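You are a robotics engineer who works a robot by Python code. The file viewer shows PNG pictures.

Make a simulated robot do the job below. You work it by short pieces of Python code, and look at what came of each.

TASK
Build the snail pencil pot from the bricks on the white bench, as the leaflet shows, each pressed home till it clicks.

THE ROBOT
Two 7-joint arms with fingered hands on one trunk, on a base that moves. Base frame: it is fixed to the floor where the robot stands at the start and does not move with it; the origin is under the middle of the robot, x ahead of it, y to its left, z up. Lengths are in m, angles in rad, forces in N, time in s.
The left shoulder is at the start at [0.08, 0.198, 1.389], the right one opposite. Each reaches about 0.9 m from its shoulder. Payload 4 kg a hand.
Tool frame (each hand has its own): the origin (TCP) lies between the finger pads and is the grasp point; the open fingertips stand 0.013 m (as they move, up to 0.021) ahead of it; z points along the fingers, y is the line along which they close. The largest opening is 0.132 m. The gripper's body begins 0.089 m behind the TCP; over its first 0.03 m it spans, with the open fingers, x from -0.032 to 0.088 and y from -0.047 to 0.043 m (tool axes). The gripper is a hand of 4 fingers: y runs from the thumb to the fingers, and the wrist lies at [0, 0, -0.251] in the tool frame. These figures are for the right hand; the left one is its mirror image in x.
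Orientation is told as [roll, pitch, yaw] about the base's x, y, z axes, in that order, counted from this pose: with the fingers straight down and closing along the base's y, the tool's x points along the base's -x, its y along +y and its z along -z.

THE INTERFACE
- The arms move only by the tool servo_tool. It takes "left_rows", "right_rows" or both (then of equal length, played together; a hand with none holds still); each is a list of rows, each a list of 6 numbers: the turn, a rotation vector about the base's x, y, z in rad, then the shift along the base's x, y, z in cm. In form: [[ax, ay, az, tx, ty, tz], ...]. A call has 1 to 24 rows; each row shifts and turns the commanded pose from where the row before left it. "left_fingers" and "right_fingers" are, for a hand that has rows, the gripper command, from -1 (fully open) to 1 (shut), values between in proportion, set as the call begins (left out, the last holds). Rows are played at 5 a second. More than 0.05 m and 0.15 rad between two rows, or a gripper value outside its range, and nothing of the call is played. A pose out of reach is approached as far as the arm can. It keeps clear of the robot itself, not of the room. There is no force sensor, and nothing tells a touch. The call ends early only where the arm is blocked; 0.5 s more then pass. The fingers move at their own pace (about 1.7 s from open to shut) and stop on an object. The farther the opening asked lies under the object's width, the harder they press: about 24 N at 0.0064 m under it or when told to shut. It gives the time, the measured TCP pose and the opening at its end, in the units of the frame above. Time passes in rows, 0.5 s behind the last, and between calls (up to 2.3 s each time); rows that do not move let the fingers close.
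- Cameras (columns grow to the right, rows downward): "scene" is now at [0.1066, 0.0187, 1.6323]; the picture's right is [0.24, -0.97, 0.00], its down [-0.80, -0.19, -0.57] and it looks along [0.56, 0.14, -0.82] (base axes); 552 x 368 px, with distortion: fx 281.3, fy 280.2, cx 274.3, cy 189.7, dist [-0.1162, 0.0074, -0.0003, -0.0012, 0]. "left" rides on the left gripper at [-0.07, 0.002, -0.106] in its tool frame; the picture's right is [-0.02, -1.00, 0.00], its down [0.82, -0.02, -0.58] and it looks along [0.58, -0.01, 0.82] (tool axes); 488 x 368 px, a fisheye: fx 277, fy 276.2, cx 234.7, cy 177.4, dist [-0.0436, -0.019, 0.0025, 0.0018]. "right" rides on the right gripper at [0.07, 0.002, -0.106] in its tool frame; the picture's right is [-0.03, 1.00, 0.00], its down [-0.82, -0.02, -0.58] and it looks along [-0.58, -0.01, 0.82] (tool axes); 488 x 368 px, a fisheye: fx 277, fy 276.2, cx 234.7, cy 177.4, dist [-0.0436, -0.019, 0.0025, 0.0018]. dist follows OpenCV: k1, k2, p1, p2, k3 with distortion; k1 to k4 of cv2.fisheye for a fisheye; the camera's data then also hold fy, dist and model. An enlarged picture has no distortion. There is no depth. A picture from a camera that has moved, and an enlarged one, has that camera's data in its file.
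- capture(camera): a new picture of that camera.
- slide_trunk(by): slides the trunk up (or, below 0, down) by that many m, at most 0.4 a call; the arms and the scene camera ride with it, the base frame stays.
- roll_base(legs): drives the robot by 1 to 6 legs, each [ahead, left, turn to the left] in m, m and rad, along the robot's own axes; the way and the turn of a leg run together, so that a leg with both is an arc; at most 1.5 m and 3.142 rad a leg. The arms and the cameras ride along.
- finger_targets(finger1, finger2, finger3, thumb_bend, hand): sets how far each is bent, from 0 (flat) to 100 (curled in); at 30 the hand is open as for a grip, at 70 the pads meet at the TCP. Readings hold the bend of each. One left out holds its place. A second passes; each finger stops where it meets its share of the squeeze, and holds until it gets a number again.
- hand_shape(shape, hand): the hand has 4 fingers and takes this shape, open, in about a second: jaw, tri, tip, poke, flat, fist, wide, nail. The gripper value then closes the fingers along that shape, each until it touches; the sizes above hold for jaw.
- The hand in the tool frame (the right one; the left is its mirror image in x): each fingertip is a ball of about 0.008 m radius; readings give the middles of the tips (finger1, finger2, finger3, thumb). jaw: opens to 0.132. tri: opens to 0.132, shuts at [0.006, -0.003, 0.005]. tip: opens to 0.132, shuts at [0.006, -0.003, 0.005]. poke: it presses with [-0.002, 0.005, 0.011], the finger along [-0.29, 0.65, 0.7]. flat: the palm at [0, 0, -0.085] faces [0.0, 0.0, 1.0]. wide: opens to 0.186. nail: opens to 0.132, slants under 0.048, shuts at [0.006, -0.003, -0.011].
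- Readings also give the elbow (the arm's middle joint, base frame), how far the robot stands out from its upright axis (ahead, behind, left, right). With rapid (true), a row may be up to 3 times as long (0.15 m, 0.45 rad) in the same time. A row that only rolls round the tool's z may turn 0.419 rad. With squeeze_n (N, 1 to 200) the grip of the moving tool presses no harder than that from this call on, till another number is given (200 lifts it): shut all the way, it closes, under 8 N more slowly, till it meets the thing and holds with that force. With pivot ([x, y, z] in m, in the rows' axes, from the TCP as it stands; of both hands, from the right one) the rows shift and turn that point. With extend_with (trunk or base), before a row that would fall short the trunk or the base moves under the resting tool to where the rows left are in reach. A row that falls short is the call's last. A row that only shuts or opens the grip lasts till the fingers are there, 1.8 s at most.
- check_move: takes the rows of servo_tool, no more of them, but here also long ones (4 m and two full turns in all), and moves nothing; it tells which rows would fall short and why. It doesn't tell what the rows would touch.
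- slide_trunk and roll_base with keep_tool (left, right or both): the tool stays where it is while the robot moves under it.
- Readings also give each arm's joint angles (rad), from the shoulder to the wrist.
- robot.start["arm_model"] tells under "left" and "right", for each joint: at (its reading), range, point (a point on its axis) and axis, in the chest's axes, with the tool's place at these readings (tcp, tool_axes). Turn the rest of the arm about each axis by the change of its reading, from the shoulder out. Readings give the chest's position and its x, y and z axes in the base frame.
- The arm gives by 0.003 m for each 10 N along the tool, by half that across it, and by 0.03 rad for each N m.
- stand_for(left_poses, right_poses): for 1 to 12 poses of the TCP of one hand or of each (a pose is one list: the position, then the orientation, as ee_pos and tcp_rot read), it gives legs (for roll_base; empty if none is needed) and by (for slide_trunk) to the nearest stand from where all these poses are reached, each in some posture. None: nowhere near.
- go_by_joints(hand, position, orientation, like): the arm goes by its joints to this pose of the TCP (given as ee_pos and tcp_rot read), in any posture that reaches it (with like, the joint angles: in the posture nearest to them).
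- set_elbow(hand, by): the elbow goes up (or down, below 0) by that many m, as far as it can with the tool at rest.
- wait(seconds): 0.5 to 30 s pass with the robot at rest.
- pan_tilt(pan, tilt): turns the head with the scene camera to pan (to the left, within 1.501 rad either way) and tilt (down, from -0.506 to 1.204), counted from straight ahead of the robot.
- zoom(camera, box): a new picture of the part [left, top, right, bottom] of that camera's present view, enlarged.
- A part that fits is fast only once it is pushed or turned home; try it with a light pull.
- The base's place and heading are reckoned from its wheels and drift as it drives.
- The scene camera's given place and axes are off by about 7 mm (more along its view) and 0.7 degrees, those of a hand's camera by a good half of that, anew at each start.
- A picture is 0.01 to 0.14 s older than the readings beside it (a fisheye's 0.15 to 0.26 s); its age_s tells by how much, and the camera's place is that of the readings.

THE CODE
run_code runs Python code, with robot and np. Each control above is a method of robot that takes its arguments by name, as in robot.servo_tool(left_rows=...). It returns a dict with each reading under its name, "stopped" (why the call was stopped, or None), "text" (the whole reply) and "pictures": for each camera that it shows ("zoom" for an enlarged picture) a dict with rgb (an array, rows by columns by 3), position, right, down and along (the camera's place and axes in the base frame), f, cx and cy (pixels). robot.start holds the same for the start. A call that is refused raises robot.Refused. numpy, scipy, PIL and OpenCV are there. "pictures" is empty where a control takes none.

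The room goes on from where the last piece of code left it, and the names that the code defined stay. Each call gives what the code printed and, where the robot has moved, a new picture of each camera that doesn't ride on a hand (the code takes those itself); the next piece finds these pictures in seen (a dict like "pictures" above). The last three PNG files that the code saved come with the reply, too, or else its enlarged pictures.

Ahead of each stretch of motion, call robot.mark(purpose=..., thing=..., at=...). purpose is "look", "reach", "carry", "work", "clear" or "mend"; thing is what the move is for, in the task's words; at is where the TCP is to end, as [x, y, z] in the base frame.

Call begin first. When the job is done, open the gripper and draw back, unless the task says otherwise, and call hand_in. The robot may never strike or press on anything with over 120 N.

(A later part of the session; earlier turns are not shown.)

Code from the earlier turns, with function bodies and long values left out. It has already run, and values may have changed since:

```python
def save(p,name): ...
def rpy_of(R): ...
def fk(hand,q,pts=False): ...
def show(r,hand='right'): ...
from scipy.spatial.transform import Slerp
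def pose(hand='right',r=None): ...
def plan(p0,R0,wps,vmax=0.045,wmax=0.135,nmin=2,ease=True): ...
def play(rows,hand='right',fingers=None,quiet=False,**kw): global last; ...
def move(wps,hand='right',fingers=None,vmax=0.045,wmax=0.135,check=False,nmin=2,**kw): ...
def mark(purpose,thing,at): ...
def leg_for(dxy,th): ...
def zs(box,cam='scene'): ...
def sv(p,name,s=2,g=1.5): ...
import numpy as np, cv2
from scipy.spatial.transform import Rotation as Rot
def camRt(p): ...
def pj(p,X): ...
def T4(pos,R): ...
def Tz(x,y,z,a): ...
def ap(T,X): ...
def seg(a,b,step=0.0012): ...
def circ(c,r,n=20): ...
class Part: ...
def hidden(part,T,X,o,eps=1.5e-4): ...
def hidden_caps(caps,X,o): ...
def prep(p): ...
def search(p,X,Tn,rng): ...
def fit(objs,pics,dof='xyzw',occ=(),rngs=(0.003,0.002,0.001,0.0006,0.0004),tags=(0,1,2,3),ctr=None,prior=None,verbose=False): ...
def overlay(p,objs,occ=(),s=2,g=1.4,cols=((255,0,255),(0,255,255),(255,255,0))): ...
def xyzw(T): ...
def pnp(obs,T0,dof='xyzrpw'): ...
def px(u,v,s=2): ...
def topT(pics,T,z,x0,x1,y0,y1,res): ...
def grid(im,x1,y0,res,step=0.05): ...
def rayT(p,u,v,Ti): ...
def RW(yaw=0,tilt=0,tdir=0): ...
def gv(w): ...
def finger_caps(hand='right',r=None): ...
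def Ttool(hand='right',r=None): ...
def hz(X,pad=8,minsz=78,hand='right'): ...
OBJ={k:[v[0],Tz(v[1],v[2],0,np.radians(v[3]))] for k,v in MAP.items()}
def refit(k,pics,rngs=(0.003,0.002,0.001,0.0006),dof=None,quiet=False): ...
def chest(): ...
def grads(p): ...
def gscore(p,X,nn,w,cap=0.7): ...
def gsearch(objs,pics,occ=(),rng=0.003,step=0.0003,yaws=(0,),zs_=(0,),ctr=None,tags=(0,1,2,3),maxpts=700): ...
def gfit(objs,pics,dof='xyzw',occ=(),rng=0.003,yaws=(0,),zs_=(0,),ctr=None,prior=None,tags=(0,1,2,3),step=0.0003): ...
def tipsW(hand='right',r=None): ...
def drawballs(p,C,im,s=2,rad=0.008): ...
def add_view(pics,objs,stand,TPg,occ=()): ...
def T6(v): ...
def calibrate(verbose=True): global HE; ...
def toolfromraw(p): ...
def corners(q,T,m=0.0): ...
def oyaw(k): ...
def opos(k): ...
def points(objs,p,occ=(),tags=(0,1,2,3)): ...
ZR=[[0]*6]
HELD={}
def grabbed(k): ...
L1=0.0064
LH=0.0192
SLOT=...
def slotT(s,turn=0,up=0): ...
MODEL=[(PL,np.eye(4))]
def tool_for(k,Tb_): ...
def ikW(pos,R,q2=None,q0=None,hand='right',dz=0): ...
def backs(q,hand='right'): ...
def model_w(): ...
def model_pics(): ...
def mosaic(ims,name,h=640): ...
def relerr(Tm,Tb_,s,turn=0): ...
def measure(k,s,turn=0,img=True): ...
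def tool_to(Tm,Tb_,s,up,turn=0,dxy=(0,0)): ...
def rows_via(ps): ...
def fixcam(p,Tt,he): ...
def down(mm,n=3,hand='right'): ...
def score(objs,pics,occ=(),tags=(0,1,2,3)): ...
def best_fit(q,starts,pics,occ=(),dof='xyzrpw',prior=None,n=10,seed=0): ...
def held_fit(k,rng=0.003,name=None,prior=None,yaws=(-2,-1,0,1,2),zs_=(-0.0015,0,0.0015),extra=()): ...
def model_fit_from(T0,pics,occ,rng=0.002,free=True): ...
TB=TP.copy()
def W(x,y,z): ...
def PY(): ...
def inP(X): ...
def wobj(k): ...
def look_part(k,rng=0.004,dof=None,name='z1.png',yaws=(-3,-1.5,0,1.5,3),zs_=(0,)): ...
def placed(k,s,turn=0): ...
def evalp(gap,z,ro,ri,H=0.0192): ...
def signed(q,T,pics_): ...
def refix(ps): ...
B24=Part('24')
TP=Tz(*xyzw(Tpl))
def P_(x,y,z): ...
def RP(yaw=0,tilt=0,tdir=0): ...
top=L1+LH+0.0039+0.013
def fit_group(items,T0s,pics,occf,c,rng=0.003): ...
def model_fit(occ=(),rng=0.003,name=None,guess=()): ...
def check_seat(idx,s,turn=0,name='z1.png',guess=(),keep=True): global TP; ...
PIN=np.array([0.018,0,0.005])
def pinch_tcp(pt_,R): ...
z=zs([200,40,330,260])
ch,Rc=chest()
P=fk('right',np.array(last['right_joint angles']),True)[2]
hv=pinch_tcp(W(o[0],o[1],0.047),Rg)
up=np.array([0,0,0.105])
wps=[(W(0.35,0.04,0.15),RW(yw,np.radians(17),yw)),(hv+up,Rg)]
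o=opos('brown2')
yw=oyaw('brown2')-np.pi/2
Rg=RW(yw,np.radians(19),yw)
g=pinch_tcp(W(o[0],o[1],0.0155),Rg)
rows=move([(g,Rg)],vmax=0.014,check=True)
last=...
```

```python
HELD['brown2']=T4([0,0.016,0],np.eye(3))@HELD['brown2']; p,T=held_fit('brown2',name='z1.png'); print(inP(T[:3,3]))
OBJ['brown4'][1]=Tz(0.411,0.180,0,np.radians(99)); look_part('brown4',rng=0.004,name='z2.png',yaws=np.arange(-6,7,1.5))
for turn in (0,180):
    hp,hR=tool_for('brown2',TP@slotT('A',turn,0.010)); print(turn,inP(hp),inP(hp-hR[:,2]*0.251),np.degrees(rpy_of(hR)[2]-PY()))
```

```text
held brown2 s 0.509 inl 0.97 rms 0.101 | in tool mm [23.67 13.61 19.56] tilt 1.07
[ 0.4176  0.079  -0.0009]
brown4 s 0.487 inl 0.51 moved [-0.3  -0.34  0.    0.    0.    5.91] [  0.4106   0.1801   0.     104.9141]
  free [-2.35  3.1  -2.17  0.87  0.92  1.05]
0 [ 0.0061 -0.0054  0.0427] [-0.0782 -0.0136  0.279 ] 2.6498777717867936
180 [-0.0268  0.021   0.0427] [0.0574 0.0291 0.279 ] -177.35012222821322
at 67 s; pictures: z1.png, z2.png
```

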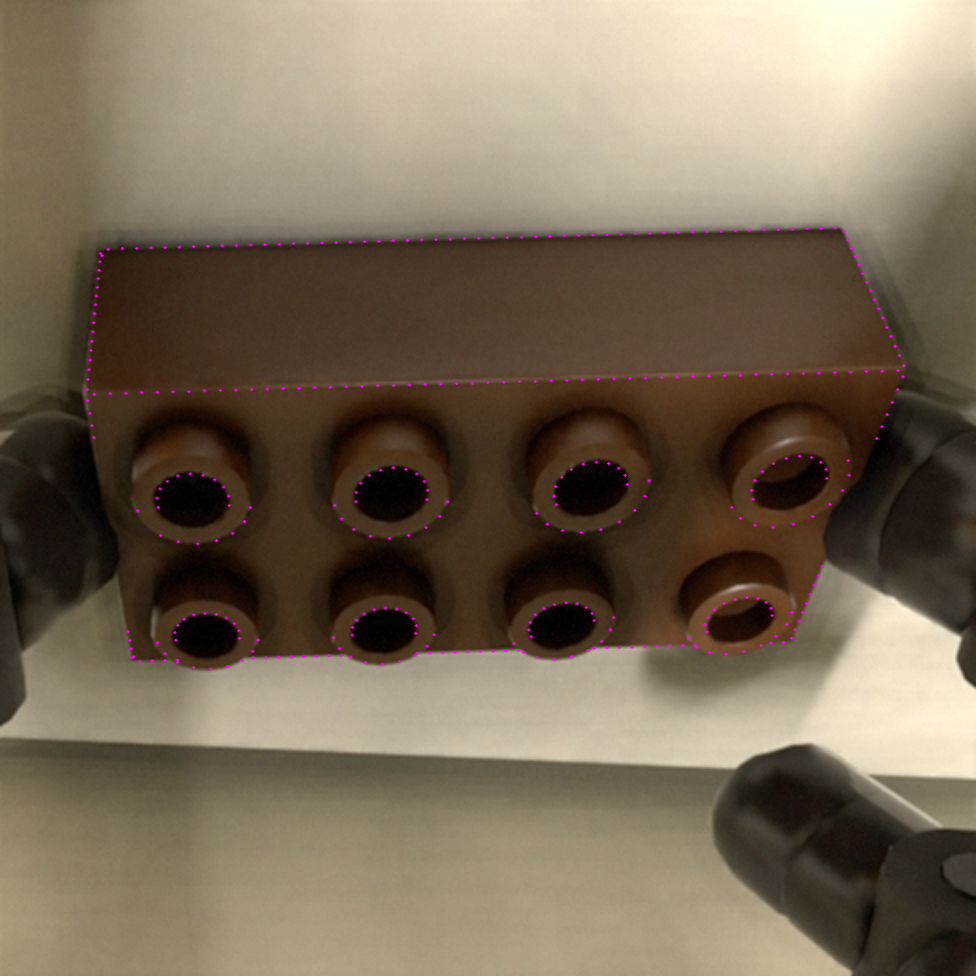

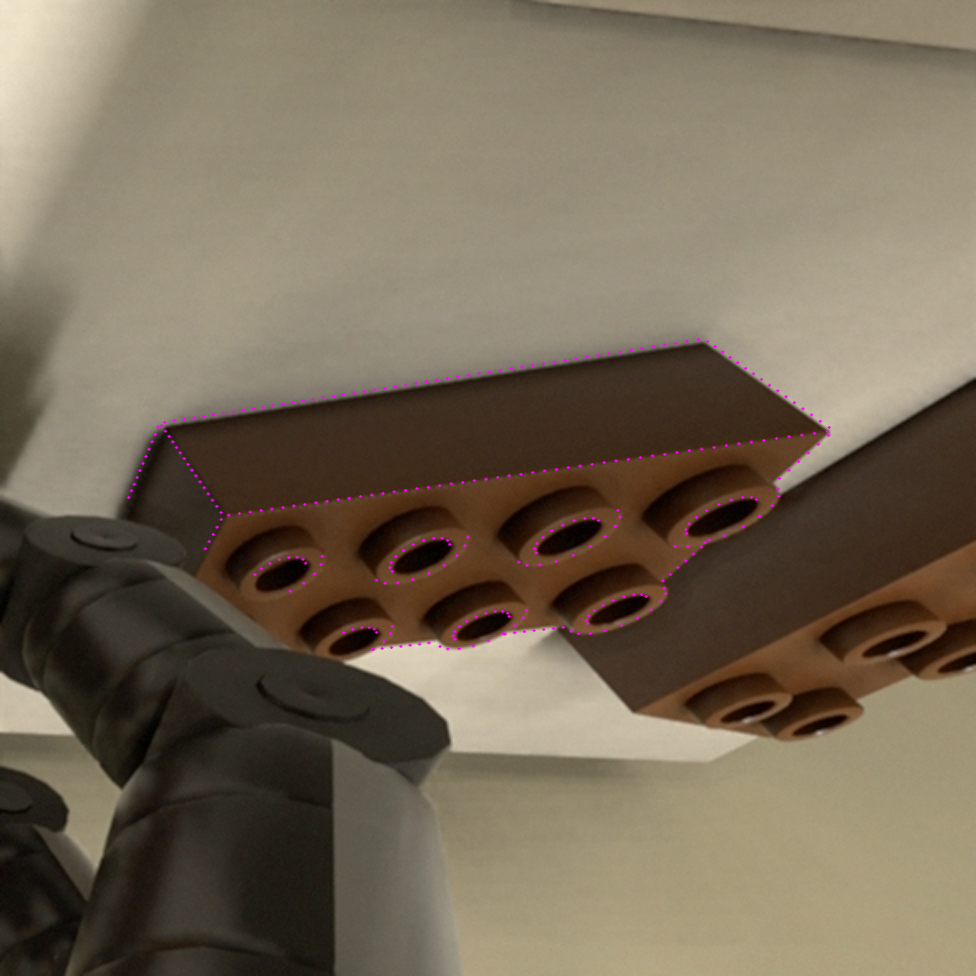

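```python
mark('carry','brown brick',hp)
last=robot.slide_trunk(by=0.17); show(last)
def bw(x,y,z,yawdeg): return TB@Tz(x,y,z,np.radians(yawdeg))
y0=np.degrees(xyzw(np.linalg.inv(TB)@Ttool()@HELD['brown2'])[3]); Tend=TP@slotT('A',180,0.010); e=xyzw(np.linalg.inv(TB)@Tend); y1=np.degrees(e[3])%360; print(y0,y1,e)
k='brown2'
wps=[tool_for(k,bw(0.37,0.035,0.15,y0+8)),tool_for(k,bw(0.25,0.015,0.105,y0+55)),tool_for(k,bw(0.12,0.01,0.075,y0+115)),tool_for(k,bw(e[0]+0.015,e[1],0.05,y1-8)),tool_for(k,bw(e[0],e[1],0.032,y1)),tool_for(k,Tend)]
rows=move(wps,check=True,wmax=0.145); print(len(rows))
def sim(rows,hand='right',every=3):
    p_,R_=pose(hand); q=np.array(last[hand+'_joint angles'])
    for i,r in enumerate(rows):
        p_=p_+np.array(r[3:])/100; R_=Rot.from_rotvec(r[:3]).as_matrix()@R_; q,e1,e2=ikW(p_,R_,q0=q,hand=hand)
        if i%every==0 or i==len(rows)-1: print(i,inP(p_).round(3),'wrist',inP(p_-R_[:,2]*0.251).round(3),q.round(2),round(e1,4),round(e2,3),'col %.3f'%backs(q,hand)[2])
sim(rows)
```

```text
t 69.3 pos [0.8145, 0.435, 0.9941] rot [0.001, -0.33, 1.209] open 0.0584 q [0.667, 1.045, 0.08, 0.436, 2.749, 1.459, 1.077] elbow [0.6612, 0.0794, 1.2752] chest [0.3567, -0.3256, 1.3963] stopped None
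95.3047474712532 272.6756505015345 [-0.0104  0.0078  0.0165 -1.5241]
24 every row is in reach
right fingertips at the last pose, as now bent (base frame): [[0.709, -0.005, 0.833], [0.689, -0.033, 0.845], [0.599, 0.005, 0.844], [0.642, 0.026, 0.833]]
24
0 [0.416 0.049 0.188] wrist [0.335 0.035 0.425] [0.7  0.86 0.21 0.57 2.74 1.56 0.95] 0.0 0.0 col 0.088
3 [0.345 0.014 0.158] wrist [ 0.273 -0.031  0.394] [0.82 0.49 0.44 0.82 2.8  1.78 0.39] 0.0 0.0 col 0.044
6 [0.286 0.021 0.136] wrist [ 0.24  -0.05   0.372] [ 0.87  0.33  0.54  0.88  2.82  1.95 -0.14] 0.0 0.0 col 0.025
9 [0.226 0.024 0.121] wrist [ 0.213 -0.06   0.357] [ 0.9   0.19  0.65  0.89  2.75  2.15 -0.68] 0.0 0.0 col 0.010
12 [0.167 0.029 0.109] wrist [ 0.19  -0.053  0.346] [ 0.89  0.04  0.81  0.85  2.6   2.33 -1.21] 0.0 0.0 col -0.006
15 [0.107 0.03  0.098] wrist [ 0.162 -0.034  0.335] [ 0.86 -0.15  1.01  0.78  2.43  2.44 -1.71] 0.0 0.0 col -0.027
18 [0.045 0.028 0.09 ] wrist [ 0.122 -0.009  0.326] [ 0.82 -0.4   1.24  0.76  2.29  2.48 -2.14] 0.0 0.0 col -0.055
21 [-0.013  0.023  0.074] wrist [0.071 0.021 0.311] [ 0.74 -0.66  1.37  0.83  2.23  2.39 -2.46] 0.0 0.0 col -0.086
23 [-0.027  0.021  0.043] wrist [0.057 0.029 0.279] [ 0.72 -0.66  1.28  0.84  2.28  2.26 -2.47] 0.0 0.0 col -0.087
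at 69 s; pictures: scene
```

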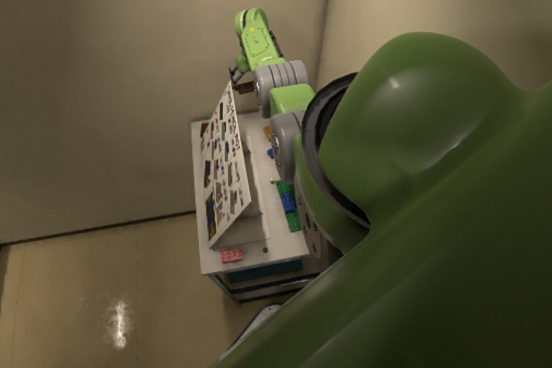

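```python
def settle():
    global last
    last=robot.wait(seconds=0.5)
play(rows); print(backs(np.array(last['right_joint angles'])))
settle()
Tm,Tb_,pics=measure('brown2','A',180)
```

```text
t 74.5 pos [0.6491, 0.003, 0.8431] rot [0.021, -0.351, -1.979] open 0.0582 q [0.719, -0.656, 1.276, 0.848, 2.264, 2.286, -2.484] elbow [0.5376, -0.183, 1.1476] chest [0.3553, -0.328, 1.3953] stopped None
(np.float64(-0.10206419667215538), np.float64(0.02491769944815651), np.float64(-0.08675870813959913))
held brown2 s 0.212 inl 0.9 rms 0.129 | in tool mm [23.44 15.37 19.36] tilt 1.6
model s 0.506 n 694 inl 0.97 rms 0.107 moved [ 0.35 -1.03  0.05] [ 0.25 -0.   -0.16]
off slot (plate axes) mm,deg [-1.69  1.42 11.89 -0.19  1.61  1.25]
at 75 s; pictures: scene, z1.png, z2.png
```

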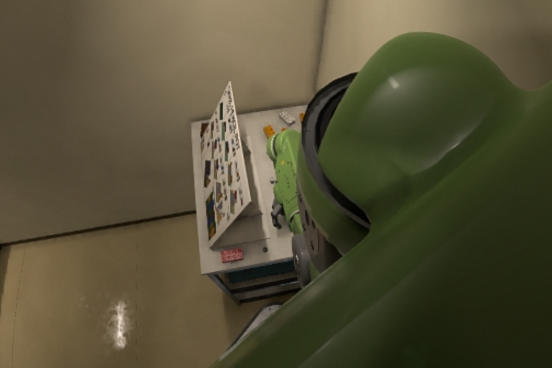

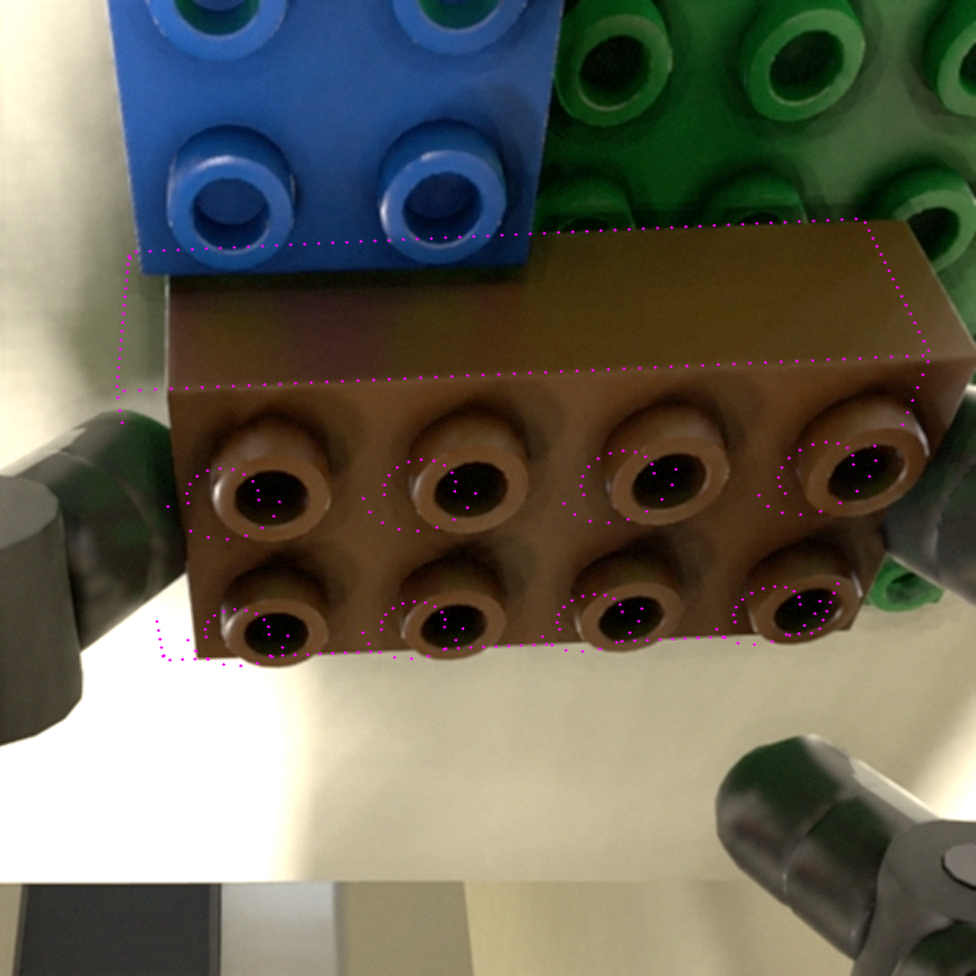

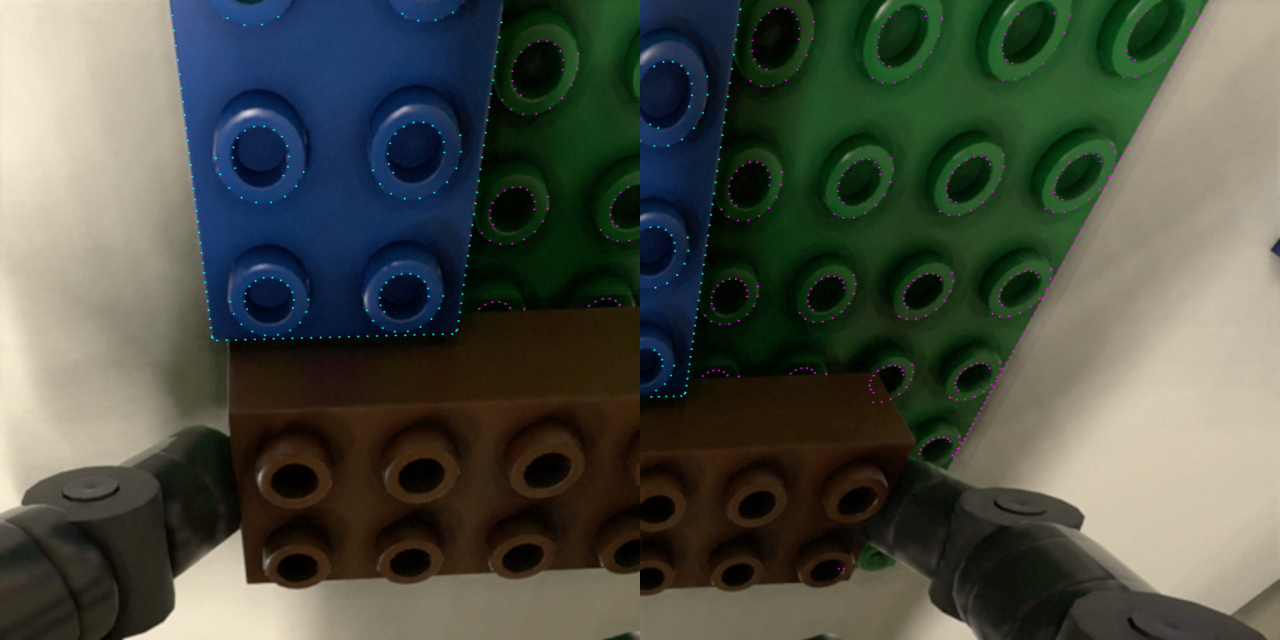

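```python
def held_fit(k,rng=0.003,name=None,prior=None,yaws=(-2,-1,0,1,2),zs_=(-0.0015,0,0.0015),extra=(),good=0.45):
    q=OBJ[k][0]; T0=Ttool()@HELD[k]; dof='xyzrp' if q.round else 'xyzrpw'; occ=model_w(); best=None
    for r_,pad,yw_ in [(rng,10,yaws),(0.007,26,(-5,-3.3,-1.6,0,1.6,3.3,5))]:
        p=hz(corners(q,T0),pad=pad)
        d0,s=gsearch([(q,T0)],[p],occ,rng=r_,step=0.0003 if r_<0.005 else 0.0005,yaws=(0,) if q.round else np.radians(yw_),zs_=zs_)
        if pad>10: p=hz(corners(q,d0@T0),pad=10)
        s,T,i2=best_fit(q,[d0@T0,T0,*extra],[p],occ,dof=dof,prior=prior,n=8)
        if best is None or s>best[0]: best=(s,T,i2,p)
        if s>good: break
    s,T,i2,p=best; HELD[k]=np.linalg.inv(Ttool())@T
    print('held',k,'s %.3f'%s,'inl',i2['inl'],'rms',i2['rms'],'| in tool mm',(HELD[k][:3,3]*1000).round(2),'tilt',np.degrees(np.arccos(np.clip(T[2,2],-1,1))).round(2))
    if name: save(overlay(p,[(q,T)],occ,g=1.8),name)
    return p,T
def measure(k,s,turn=0,img=True,guess=(),good=0.45):
    global TP
    p,Tb_=held_fit(k,rng=0.0018,name='z1.png' if img else None,yaws=(-1,0,1),good=good); Tm,pics=model_fit([(OBJ[k][0],Tb_)],name='z2.png' if img else None,guess=guess)
    print('off slot (plate axes) mm,deg',relerr(Tm,Tb_,s,turn)); z=TP[2,3]; TP=Tz(*xyzw(Tm)); TP[2,3]=z
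    return Tm,Tb_,pics
print(last['right_fingertips'])
Tm,Tb_,pics=measure('brown2','A',180); print(add_view(pics,MODEL,2,Tm,occ=[(B24,Tb_)]))
```

```text
[[0.018, 0.0556, 0.0053], [-0.0176, 0.0495, 0.0057], [-0.0181, -0.0489, 0.0052], [0.0195, -0.0179, 0.0037]]
held brown2 s 0.540 inl 0.99 rms 0.093 | in tool mm [24.01 18.67 18.52] tilt 1.49
model s 0.509 n 689 inl 0.97 rms 0.107 moved [ 0.36 -1.03  0.04] [ 0.25 -0.02 -0.16]
off slot (plate axes) mm,deg [-0.83 -1.85 12.58  1.24  0.13 -0.13]
{'n': 689, 'inl': 0.97, 'rms': 0.107, 'd': array([-0.,  0.,  0.,  0.,  0., -0.]), 'sd': array([0.07, 0.15, 0.27, 0.21, 0.2 , 0.11]), 's': 0.509}
at 75 s; pictures: z1.png, z2.png
```

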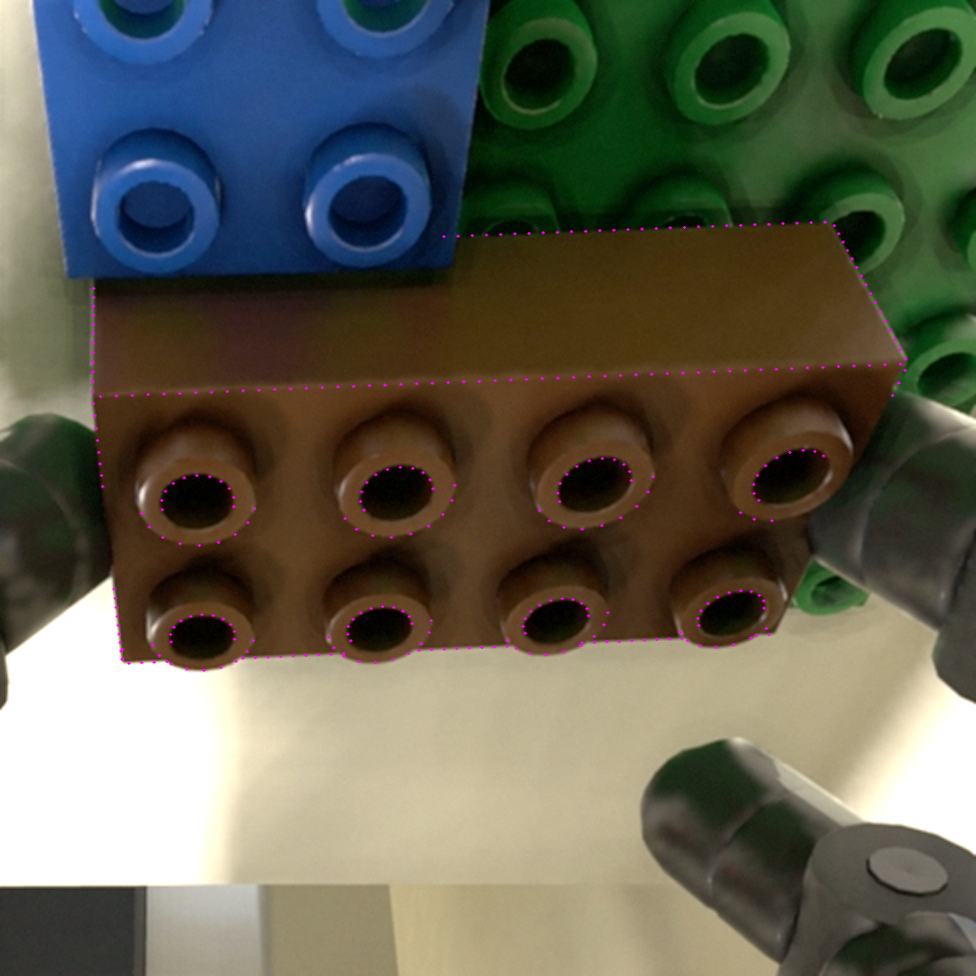

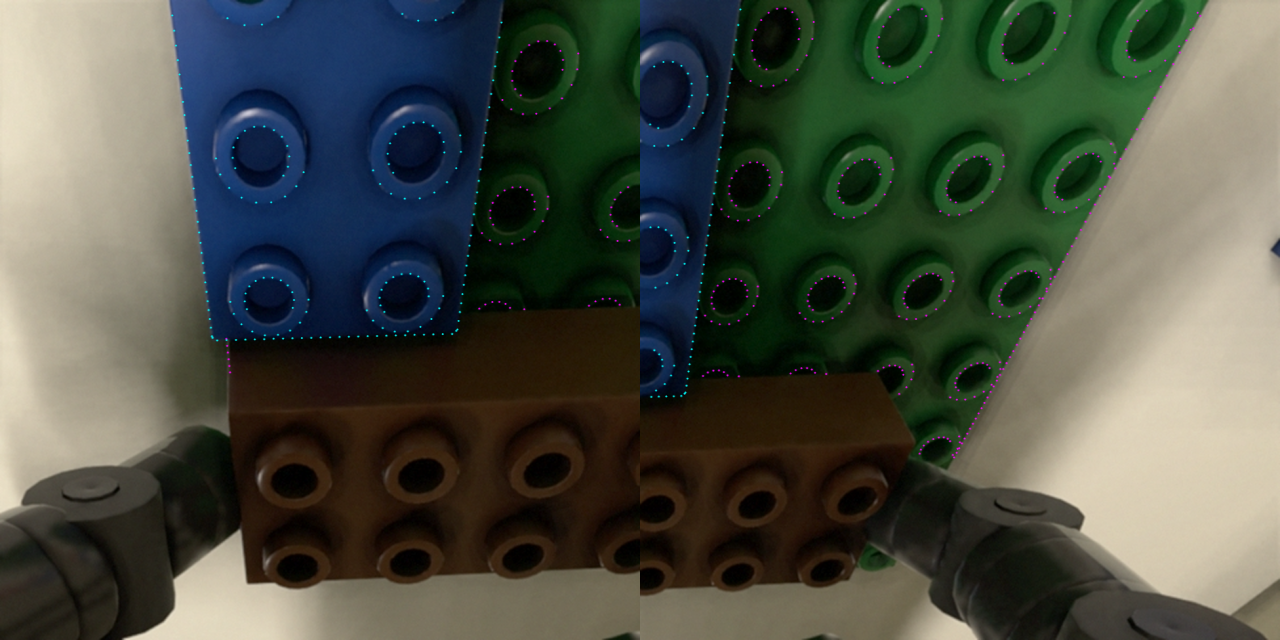

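```python
ps=[tool_to(Tm,Tb_,'A',u,180) for u in (0.010,0.007,0.005,0.003,0.001,-0.0015)]
mark('carry','brown brick',ps[-1][0]); z0=pose()[0][2]; play(rows_via(ps)+ZR*2); print('went',pose()[0][2]-z0,'asked',ps[-1][0][2]-z0,last['right_fingertips'])
Tm,Tb_,pics=measure('brown2','A',180)
```

```text
t 76.6 pos [0.6481, 0.0047, 0.8329] rot [0.045, -0.34, -1.99] open 0.0586 q [0.695, -0.628, 1.223, 0.853, 2.281, 2.241, -2.423] elbow [0.5406, -0.1781, 1.1394] chest [0.3537, -0.3276, 1.3958] stopped None
went -0.010600000000000054 asked -0.014524912766716302 [[0.0176, 0.0567, 0.0047], [-0.0176, 0.0495, 0.0057], [-0.0181, -0.0489, 0.0052], [0.0175, -0.0171, 0.0042]]
held brown2 s 0.482 inl 0.96 rms 0.118 | in tool mm [23.36 19.64 17.23] tilt 1.11
model s 0.544 n 906 inl 0.97 rms 0.102 moved [ 1.15 -2.09  0.82] [ 0.   -0.15  0.07]
off slot (plate axes) mm,deg [-0.17 -0.01  3.47  0.07  1.25  0.17]
at 77 s; pictures: scene, z1.png, z2.png
```

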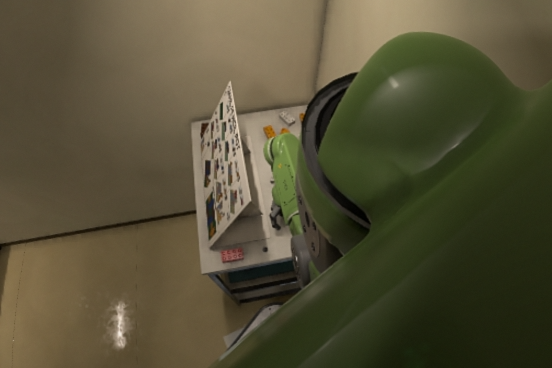

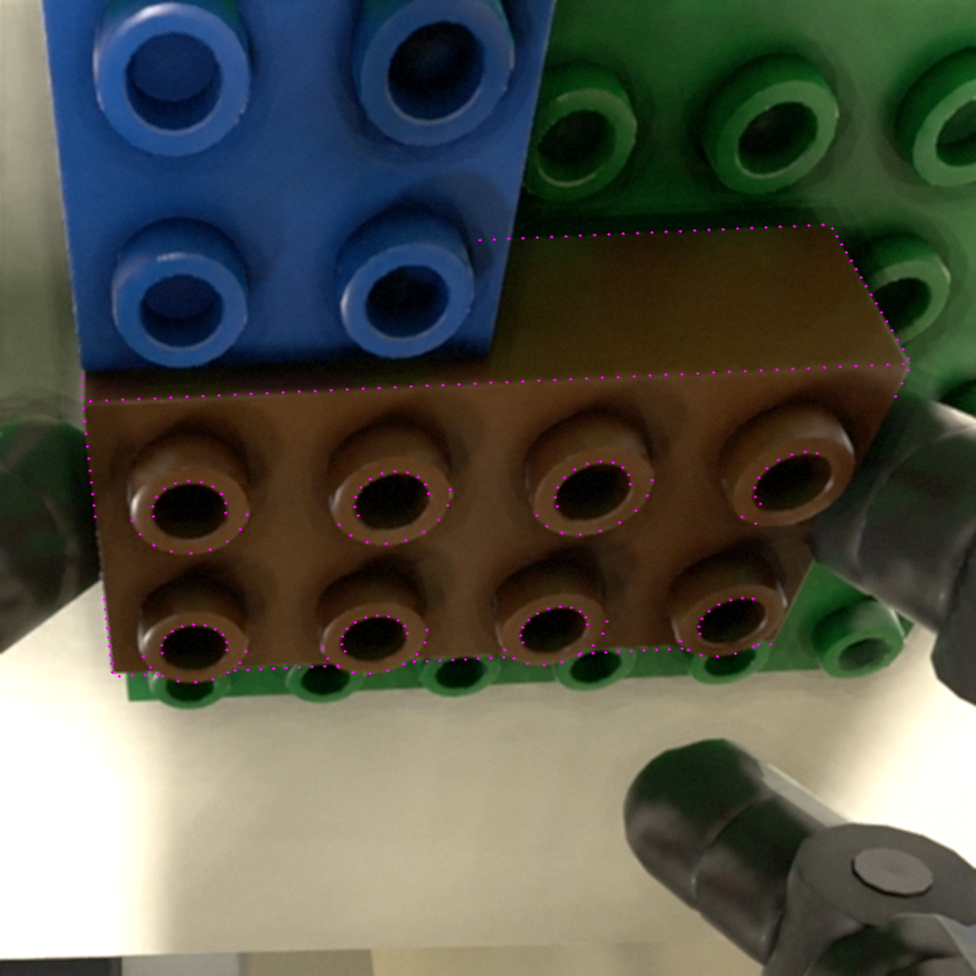

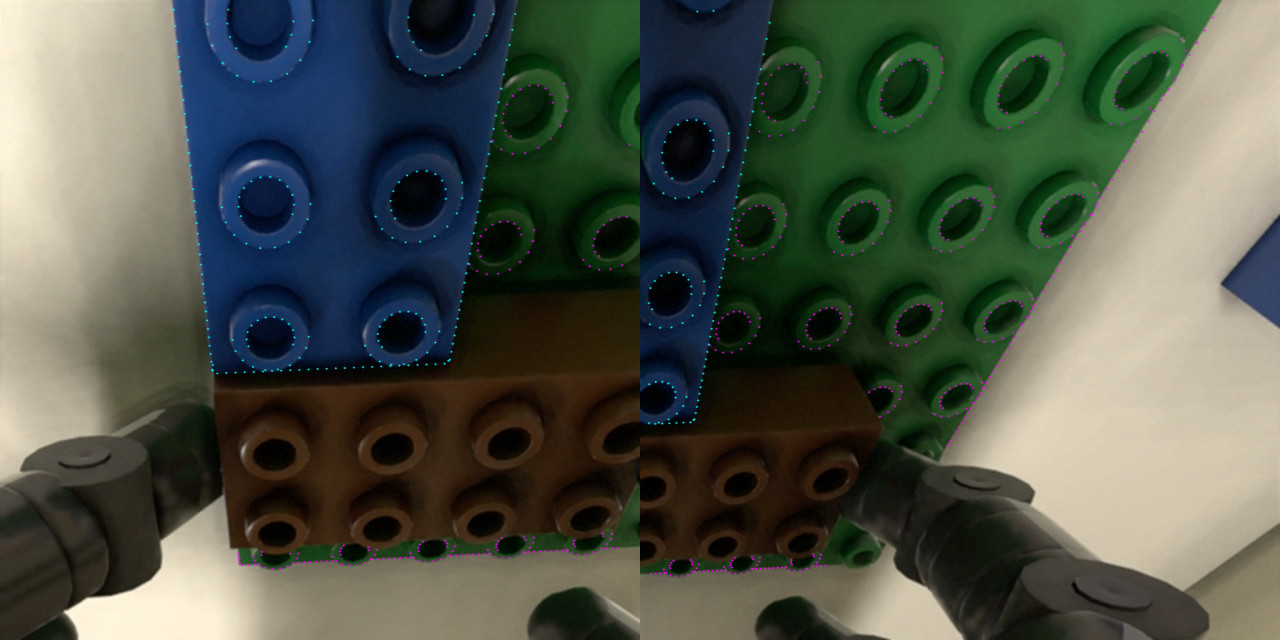

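```python
z0=pose()[0][2]; mark('work','brown brick',pose()[0]-[0,0,0.0035]); play(down(8,3)+ZR*2); print('went',pose()[0][2]-z0,last['right_fingertips'])
Tm,Tb_,pics=measure('brown2','A',180)
```

```text
t 77.7 pos [0.6481, 0.0058, 0.8282] rot [0.049, -0.335, -1.991] open 0.0585 q [0.691, -0.614, 1.201, 0.853, 2.292, 2.22, -2.405] elbow [0.5413, -0.1785, 1.1413] chest [0.3528, -0.3282, 1.3965] stopped None
went -0.0046999999999999265 [[0.018, 0.058, 0.0045], [-0.0176, 0.0495, 0.0057], [-0.0181, -0.0489, 0.0052], [0.0175, -0.0162, 0.0032]]
held brown2 s 0.509 inl 0.98 rms 0.109 | in tool mm [22.03 20.51 15.31] tilt 1.76
model s 0.560 n 893 inl 0.98 rms 0.102 moved [ 0.41 -0.35  0.83] [ 0.09 -0.08  0.03]
off slot (plate axes) mm,deg [-0.08 -0.03  1.12 -0.62  1.76  0.13]
at 78 s; pictures: scene, z1.png, z2.png
```

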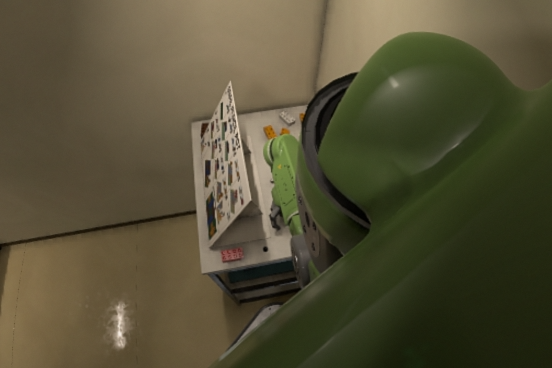

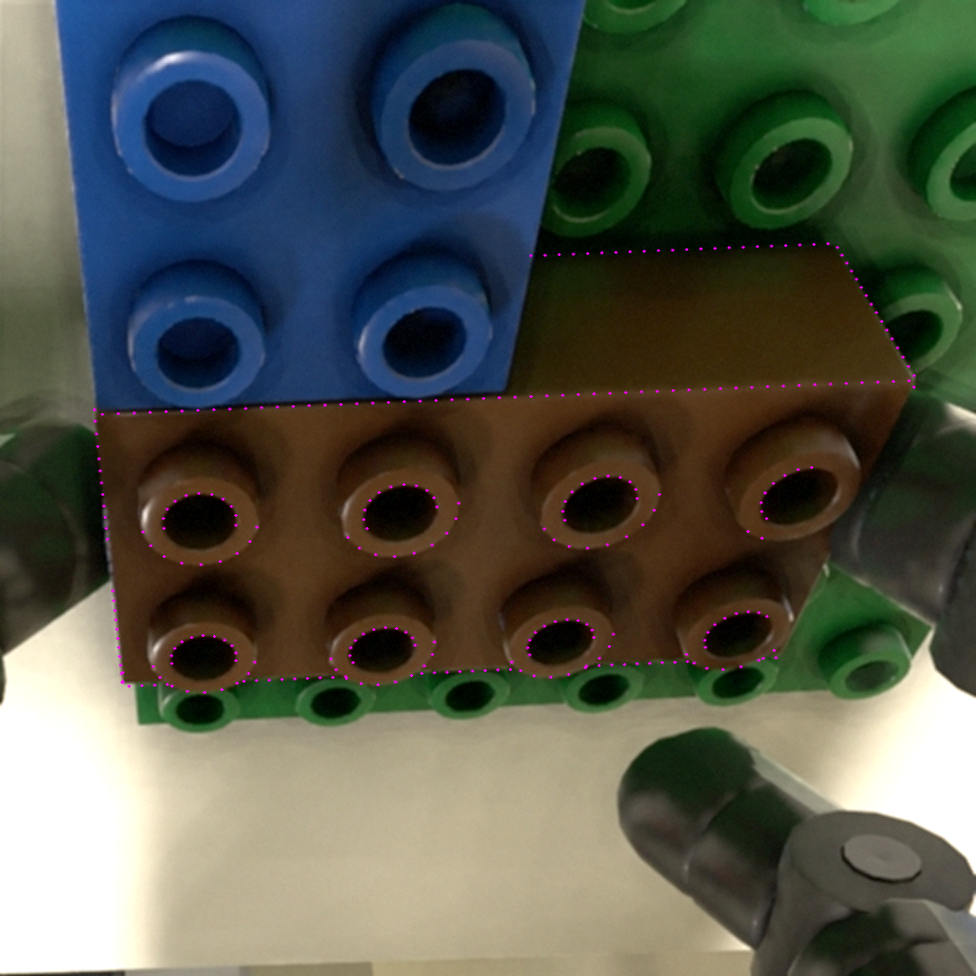

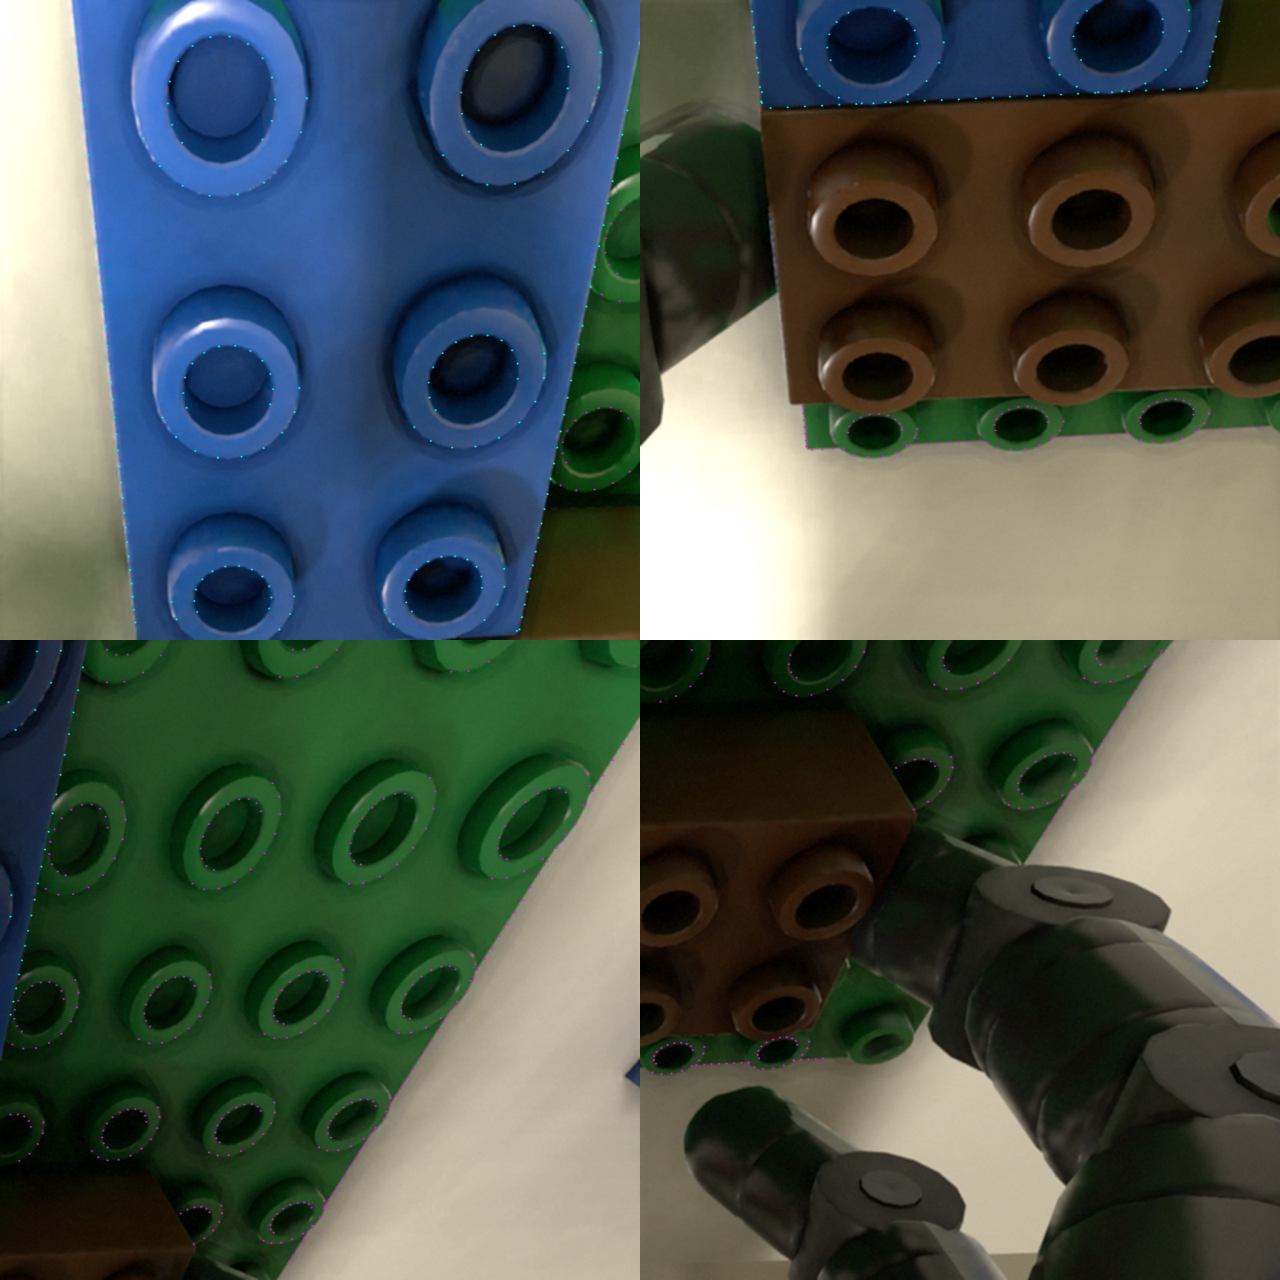

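```python
mark('clear','brown brick',pose()[0]+[0,0,0.03])
play(down(-9,2),quiet=True)
last=robot.finger_targets(finger1=35,thumb_bend=56,hand='right'); print(last['right_fingertips'],last['right_bend'])
placed('brown2','A',180)
p0,R0_=pose(); play(down(-28,2))
x,y=SLOT['A'][:2]; hvp=P_(x,y,top+0.012)
wps=[(P_(x+0.004,y+0.002,top+0.022),RP(np.radians(135),np.radians(8),np.radians(-135))),(hvp,RP(np.pi/2))]
rows=move(wps,check=True,wmax=0.14); sim(rows)
mark('work','brown brick',P_(x,y,top)); play(rows+ZR*2,fingers=gv(0.002)); print(last['right_fingertips'],backs(np.array(last['right_joint angles'])))
T1,T,pics=check_seat(-1,'A',180)
```

```text
[[0.019, 0.0663, 0.0051], [-0.0176, 0.0495, 0.0057], [-0.0181, -0.0489, 0.0052], [0.0178, -0.0307, 0.0052]] [35.0, 45.0, 45.0, 56.0]
t 81.2 pos [0.6481, 0.0051, 0.8578] rot [0.041, -0.343, -1.988] open 0.0812 q [0.702, -0.682, 1.319, 0.86, 2.225, 2.327, -2.491] elbow [0.5385, -0.1826, 1.1551] chest [0.3551, -0.3268, 1.3964] stopped None
13 every row is in reach
right fingertips at the last pose, as now bent (base frame): [[0.666, -0.055, 0.848], [0.639, -0.026, 0.848], [0.679, 0.064, 0.848], [0.704, 0.033, 0.848]]
0 [-0.023  0.022  0.06 ] wrist [0.056 0.035 0.298] [ 0.71 -0.69  1.31  0.9   2.23  2.32 -2.42] 0.0 0.0 col -0.091
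3 [-0.009  0.011  0.064] wrist [0.04  0.026 0.31 ] [ 0.74 -0.73  1.22  1.09  2.28  2.23 -2.01] 0.0 0.0 col -0.092
6 [-0.004  0.007  0.065] wrist [0.018 0.03  0.313] [ 0.73 -0.76  1.12  1.27  2.31  2.13 -1.54] 0.0 0.0 col -0.096
9 [-0.005  0.006  0.06 ] wrist [0.006 0.014 0.311] [ 0.79 -0.75  1.04  1.37  2.4   2.09 -1.15] 0.0 0.0 col -0.091
12 [-0.008  0.004  0.055] wrist [-0.008  0.004  0.306] [ 0.83 -0.76  0.96  1.44  2.47  2.02 -0.85] 0.0 0.0 col -0.089
STOPPED stopped in row 4 (right hand): the arm was blocked (arm near the robot's body); the commanded pose is now the measured one
t 82.3 pos [0.6571, 0.0083, 0.8593] rot [0.085, -0.292, -2.146] open 0.0444 q [0.723, -0.689, 1.288, 0.93, 2.238, 2.306, -2.344] elbow [0.5361, -0.1922, 1.1477] chest [0.3554, -0.3262, 1.3965] stopped stopped in row 4 (right hand): the arm was blocked (arm near the robot's body); the commanded pose is now the measured one
[[0.0181, 0.0507, 0.0051], [-0.0183, 0.036, 0.0051], [-0.0187, -0.0364, 0.0045], [0.0177, -0.0192, 0.0048]] (np.float64(-0.10640426630342009), np.float64(0.018121256639946143), np.float64(-0.08978035772591675))
seat A [-0.19 -0.2   0.89 -0.78  2.    0.18] | score 0.431 nominal 0.299 inl 0.97 rms 0.112 | model 0.545 0.93 0.128 [-0.47 -0.48  0.33] [ 0.11 -0.08 -0.91]
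at 84 s; pictures: scene, z1.png
```

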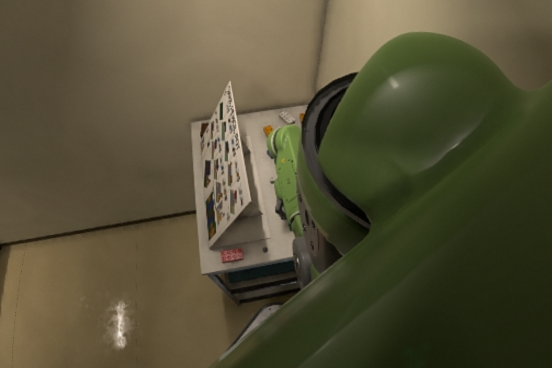

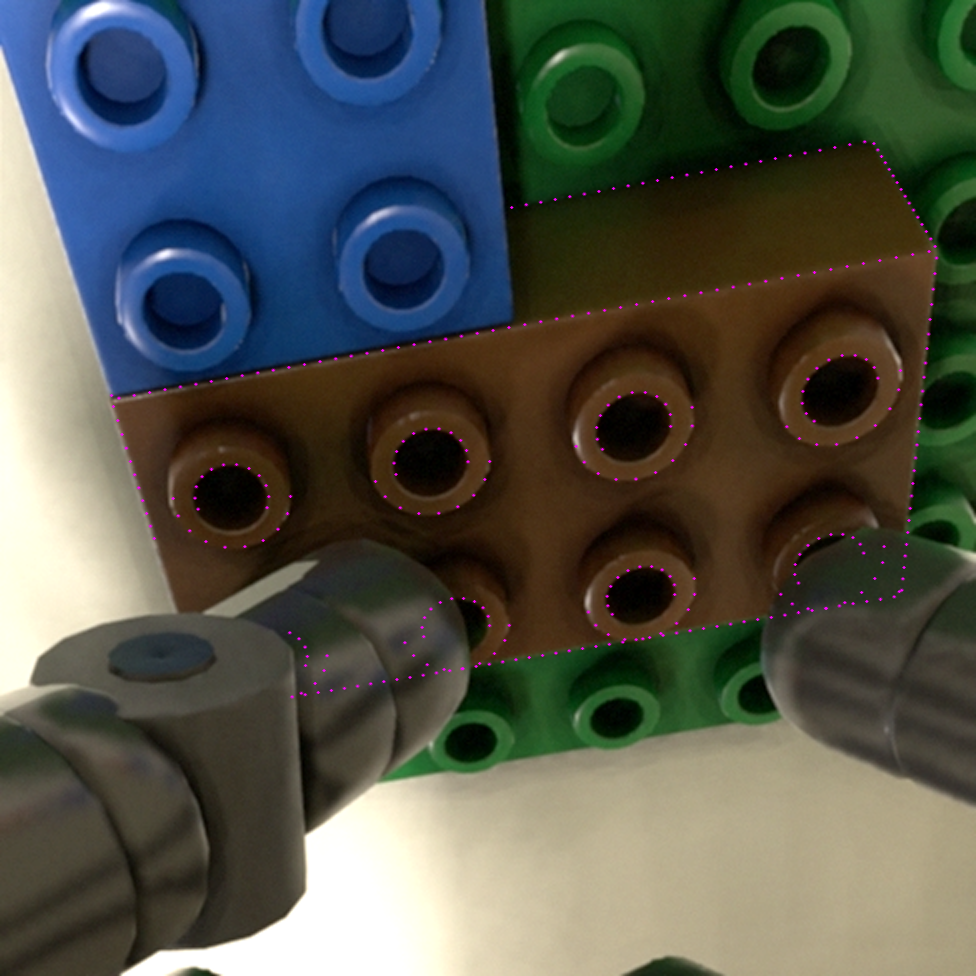

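```python
def simpath(pts,q,dz=0,n=8):
    out=[]
    for (a_,Ra),(b_,Rb) in zip(pts[:-1],pts[1:]):
        sl=Slerp([0,1],Rot.from_matrix([Ra,Rb]))
        for s in np.linspace(0,1,n+1)[1:]:
            q,e1,e2=ikW(a_+(b_-a_)*s,sl(s).as_matrix(),q0=q,dz=dz); out.append(backs(q)[2])
    return q,min(out)
qfar=np.array([0.719,-0.075,0.787,1.124,2.442,2.077,0.806])
for dz in (0,0.033):
  for x in (0.02,0.04,0.06,0.08):
    for z in (0.03,0.075):
        q,m=simpath([(W(0.2,0.03,0.115),RW(0)),(W(x+0.03,0.0,z+0.04),RW(0)),(W(x,0.0,z+0.02),RW(0)),(W(x,0.0,z),RW(0))],qfar,dz,n=4); print(dz,x,z,q.round(2),round(m,3))
print(last['trunk travel left (down, up)'])
```

```text
0 0.02 0.03 [ 0.83 -0.56  0.77  1.42  2.48  2.    0.78] -0.073
0 0.02 0.075 [ 0.83 -0.63  0.9   1.47  2.38  2.17  0.68] -0.079
0 0.04 0.03 [ 0.82 -0.49  0.76  1.36  2.48  2.    0.78] -0.067
0 0.04 0.075 [ 0.82 -0.56  0.9   1.41  2.38  2.17  0.68] -0.073
0 0.06 0.03 [ 0.81 -0.42  0.75  1.3   2.48  2.01  0.79] -0.06
0 0.06 0.075 [ 0.81 -0.48  0.88  1.34  2.38  2.17  0.69] -0.066
0 0.08 0.03 [ 0.81 -0.34  0.74  1.24  2.48  2.    0.8 ] -0.052
0 0.08 0.075 [ 0.81 -0.41  0.87  1.28  2.38  2.17  0.7 ] -0.059
0.033 0.02 0.03 [ 0.83 -0.5   0.68  1.37  2.54  1.88  0.84] -0.068
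0.033 0.02 0.075 [ 0.83 -0.57  0.8   1.44  2.45  2.05  0.75] -0.075
0.033 0.04 0.03 [ 0.82 -0.44  0.67  1.31  2.54  1.88  0.84] -0.062
0.033 0.04 0.075 [ 0.82 -0.51  0.79  1.38  2.45  2.05  0.76] -0.068
0.033 0.06 0.03 [ 0.81 -0.37  0.66  1.25  2.54  1.88  0.85] -0.055
0.033 0.06 0.075 [ 0.81 -0.43  0.78  1.32  2.45  2.05  0.76] -0.061
0.033 0.08 0.03 [ 0.81 -0.29  0.64  1.19  2.54  1.88  0.86] -0.047
0.033 0.08 0.075 [ 0.81 -0.36  0.77  1.26  2.45  2.05  0.77] -0.054
[-0.806, 0.034]
at 84 s; pictures: none, as the robot has not moved
```

```python
p0,R0_=pose(); Rp=RP(np.radians(176),np.radians(20),np.radians(176)); ztop=L1+LH+0.0039+0.008
hvp=pinch_tcp(P_(-0.053,0.015,ztop+0.007),Rp); print(inP(p0+R0_@PIN),inP(hvp+Rp@PIN))
rows=plan(p0,R0_,[(hvp,Rp)],vmax=0.008,wmax=0.03); sim(rows,every=1)
```

```text
[-0.0034  0.0158  0.0503] [-0.0135  0.0036  0.0448]
0 [-0.02   0.016  0.06 ] wrist [0.055 0.027 0.299] [ 0.73 -0.69  1.29  0.92  2.24  2.31 -2.36] 0.0 0.0 col -0.089
1 [-0.023  0.013  0.058] wrist [0.056 0.019 0.297] [ 0.76 -0.69  1.29  0.91  2.25  2.31 -2.41] 0.0 0.0 col -0.087
2 [-0.025  0.009  0.057] wrist [0.056 0.011 0.295] [ 0.78 -0.68  1.3   0.89  2.25  2.32 -2.45] 0.0 0.0 col -0.085
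3 [-0.028  0.006  0.056] wrist [0.057 0.004 0.292] [ 0.8  -0.68  1.3   0.87  2.25  2.32 -2.49] 0.0 0.0 col -0.083
4 [-0.029  0.004  0.056] wrist [0.057 0.001 0.291] [ 0.81 -0.67  1.31  0.86  2.26  2.33 -2.51] 0.0 0.0 col -0.082
at 84 s; pictures: none, as the robot has not moved
```

```python
mark('work','brown brick',hvp-[0,0,0.008]); play(rows,fingers=gv(0.002)); print(last['right_fingertips'],last['right_bend'])
if not last['stopped']:
    z0=pose()[0][2]; play(down(7+14,5)+ZR); print('went',z0-pose()[0][2],last['right_fingertips'])
    mark('clear','brown brick',pose()[0]+[0.02,0.03,0.03])
    play(down(-24,2),quiet=True)
    tg=P_(-0.035,0.010,0.07); play(plan(*pose(),[(tg,RP(np.radians(165),np.radians(15),np.radians(165)))],wmax=0.08)+ZR*2,fingers=gv(0.048))
    T1,T,pics=check_seat(-1,'A',180)
```

```text
t 85.3 pos [0.6641, -0.007, 0.8555] rot [0.001, -0.346, -2.07] open 0.0001 q [0.812, -0.681, 1.311, 0.862, 2.255, 2.328, -2.51] elbow [0.5436, -0.186, 1.15] chest [0.3554, -0.3265, 1.3965] stopped None
[[0.0183, 0.0085, 0.0064], [-0.0183, 0.0068, 0.006], [-0.0187, -0.0071, 0.0056], [0.0189, -0.0049, 0.0053]] [69.0, 70.0, 70.0, 70.0]
t 86.7 pos [0.6665, -0.0031, 0.8462] rot [0.003, -0.327, -2.07] open 0.0001 q [0.812, -0.639, 1.255, 0.866, 2.29, 2.276, -2.473] elbow [0.5446, -0.1802, 1.145] chest [0.3532, -0.3299, 1.3962] stopped None
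went 0.009300000000000086 [[0.0174, 0.0059, 0.003], [-0.0177, 0.0039, 0.0057], [-0.0183, -0.0053, 0.0046], [0.0183, -0.0015, 0.0034]]
t 88.9 pos [0.6858, 0.0217, 0.867] rot [-0.004, -0.267, -2.261] open 0.0481 q [0.866, -0.611, 1.269, 0.911, 2.313, 2.316, -2.354] elbow [0.5501, -0.1792, 1.1465] chest [0.3547, -0.3263, 1.396] stopped None
seat A [ 0.6  -0.35  0.88 -0.45 -0.68  0.3 ] | score 0.519 nominal 0.416 inl 0.96 rms 0.116 | model 0.547 0.89 0.119 [-2.05 -0.69 -0.88] [-0.13 -0.03  0.33]
at 89 s; pictures: scene, z1.png
```

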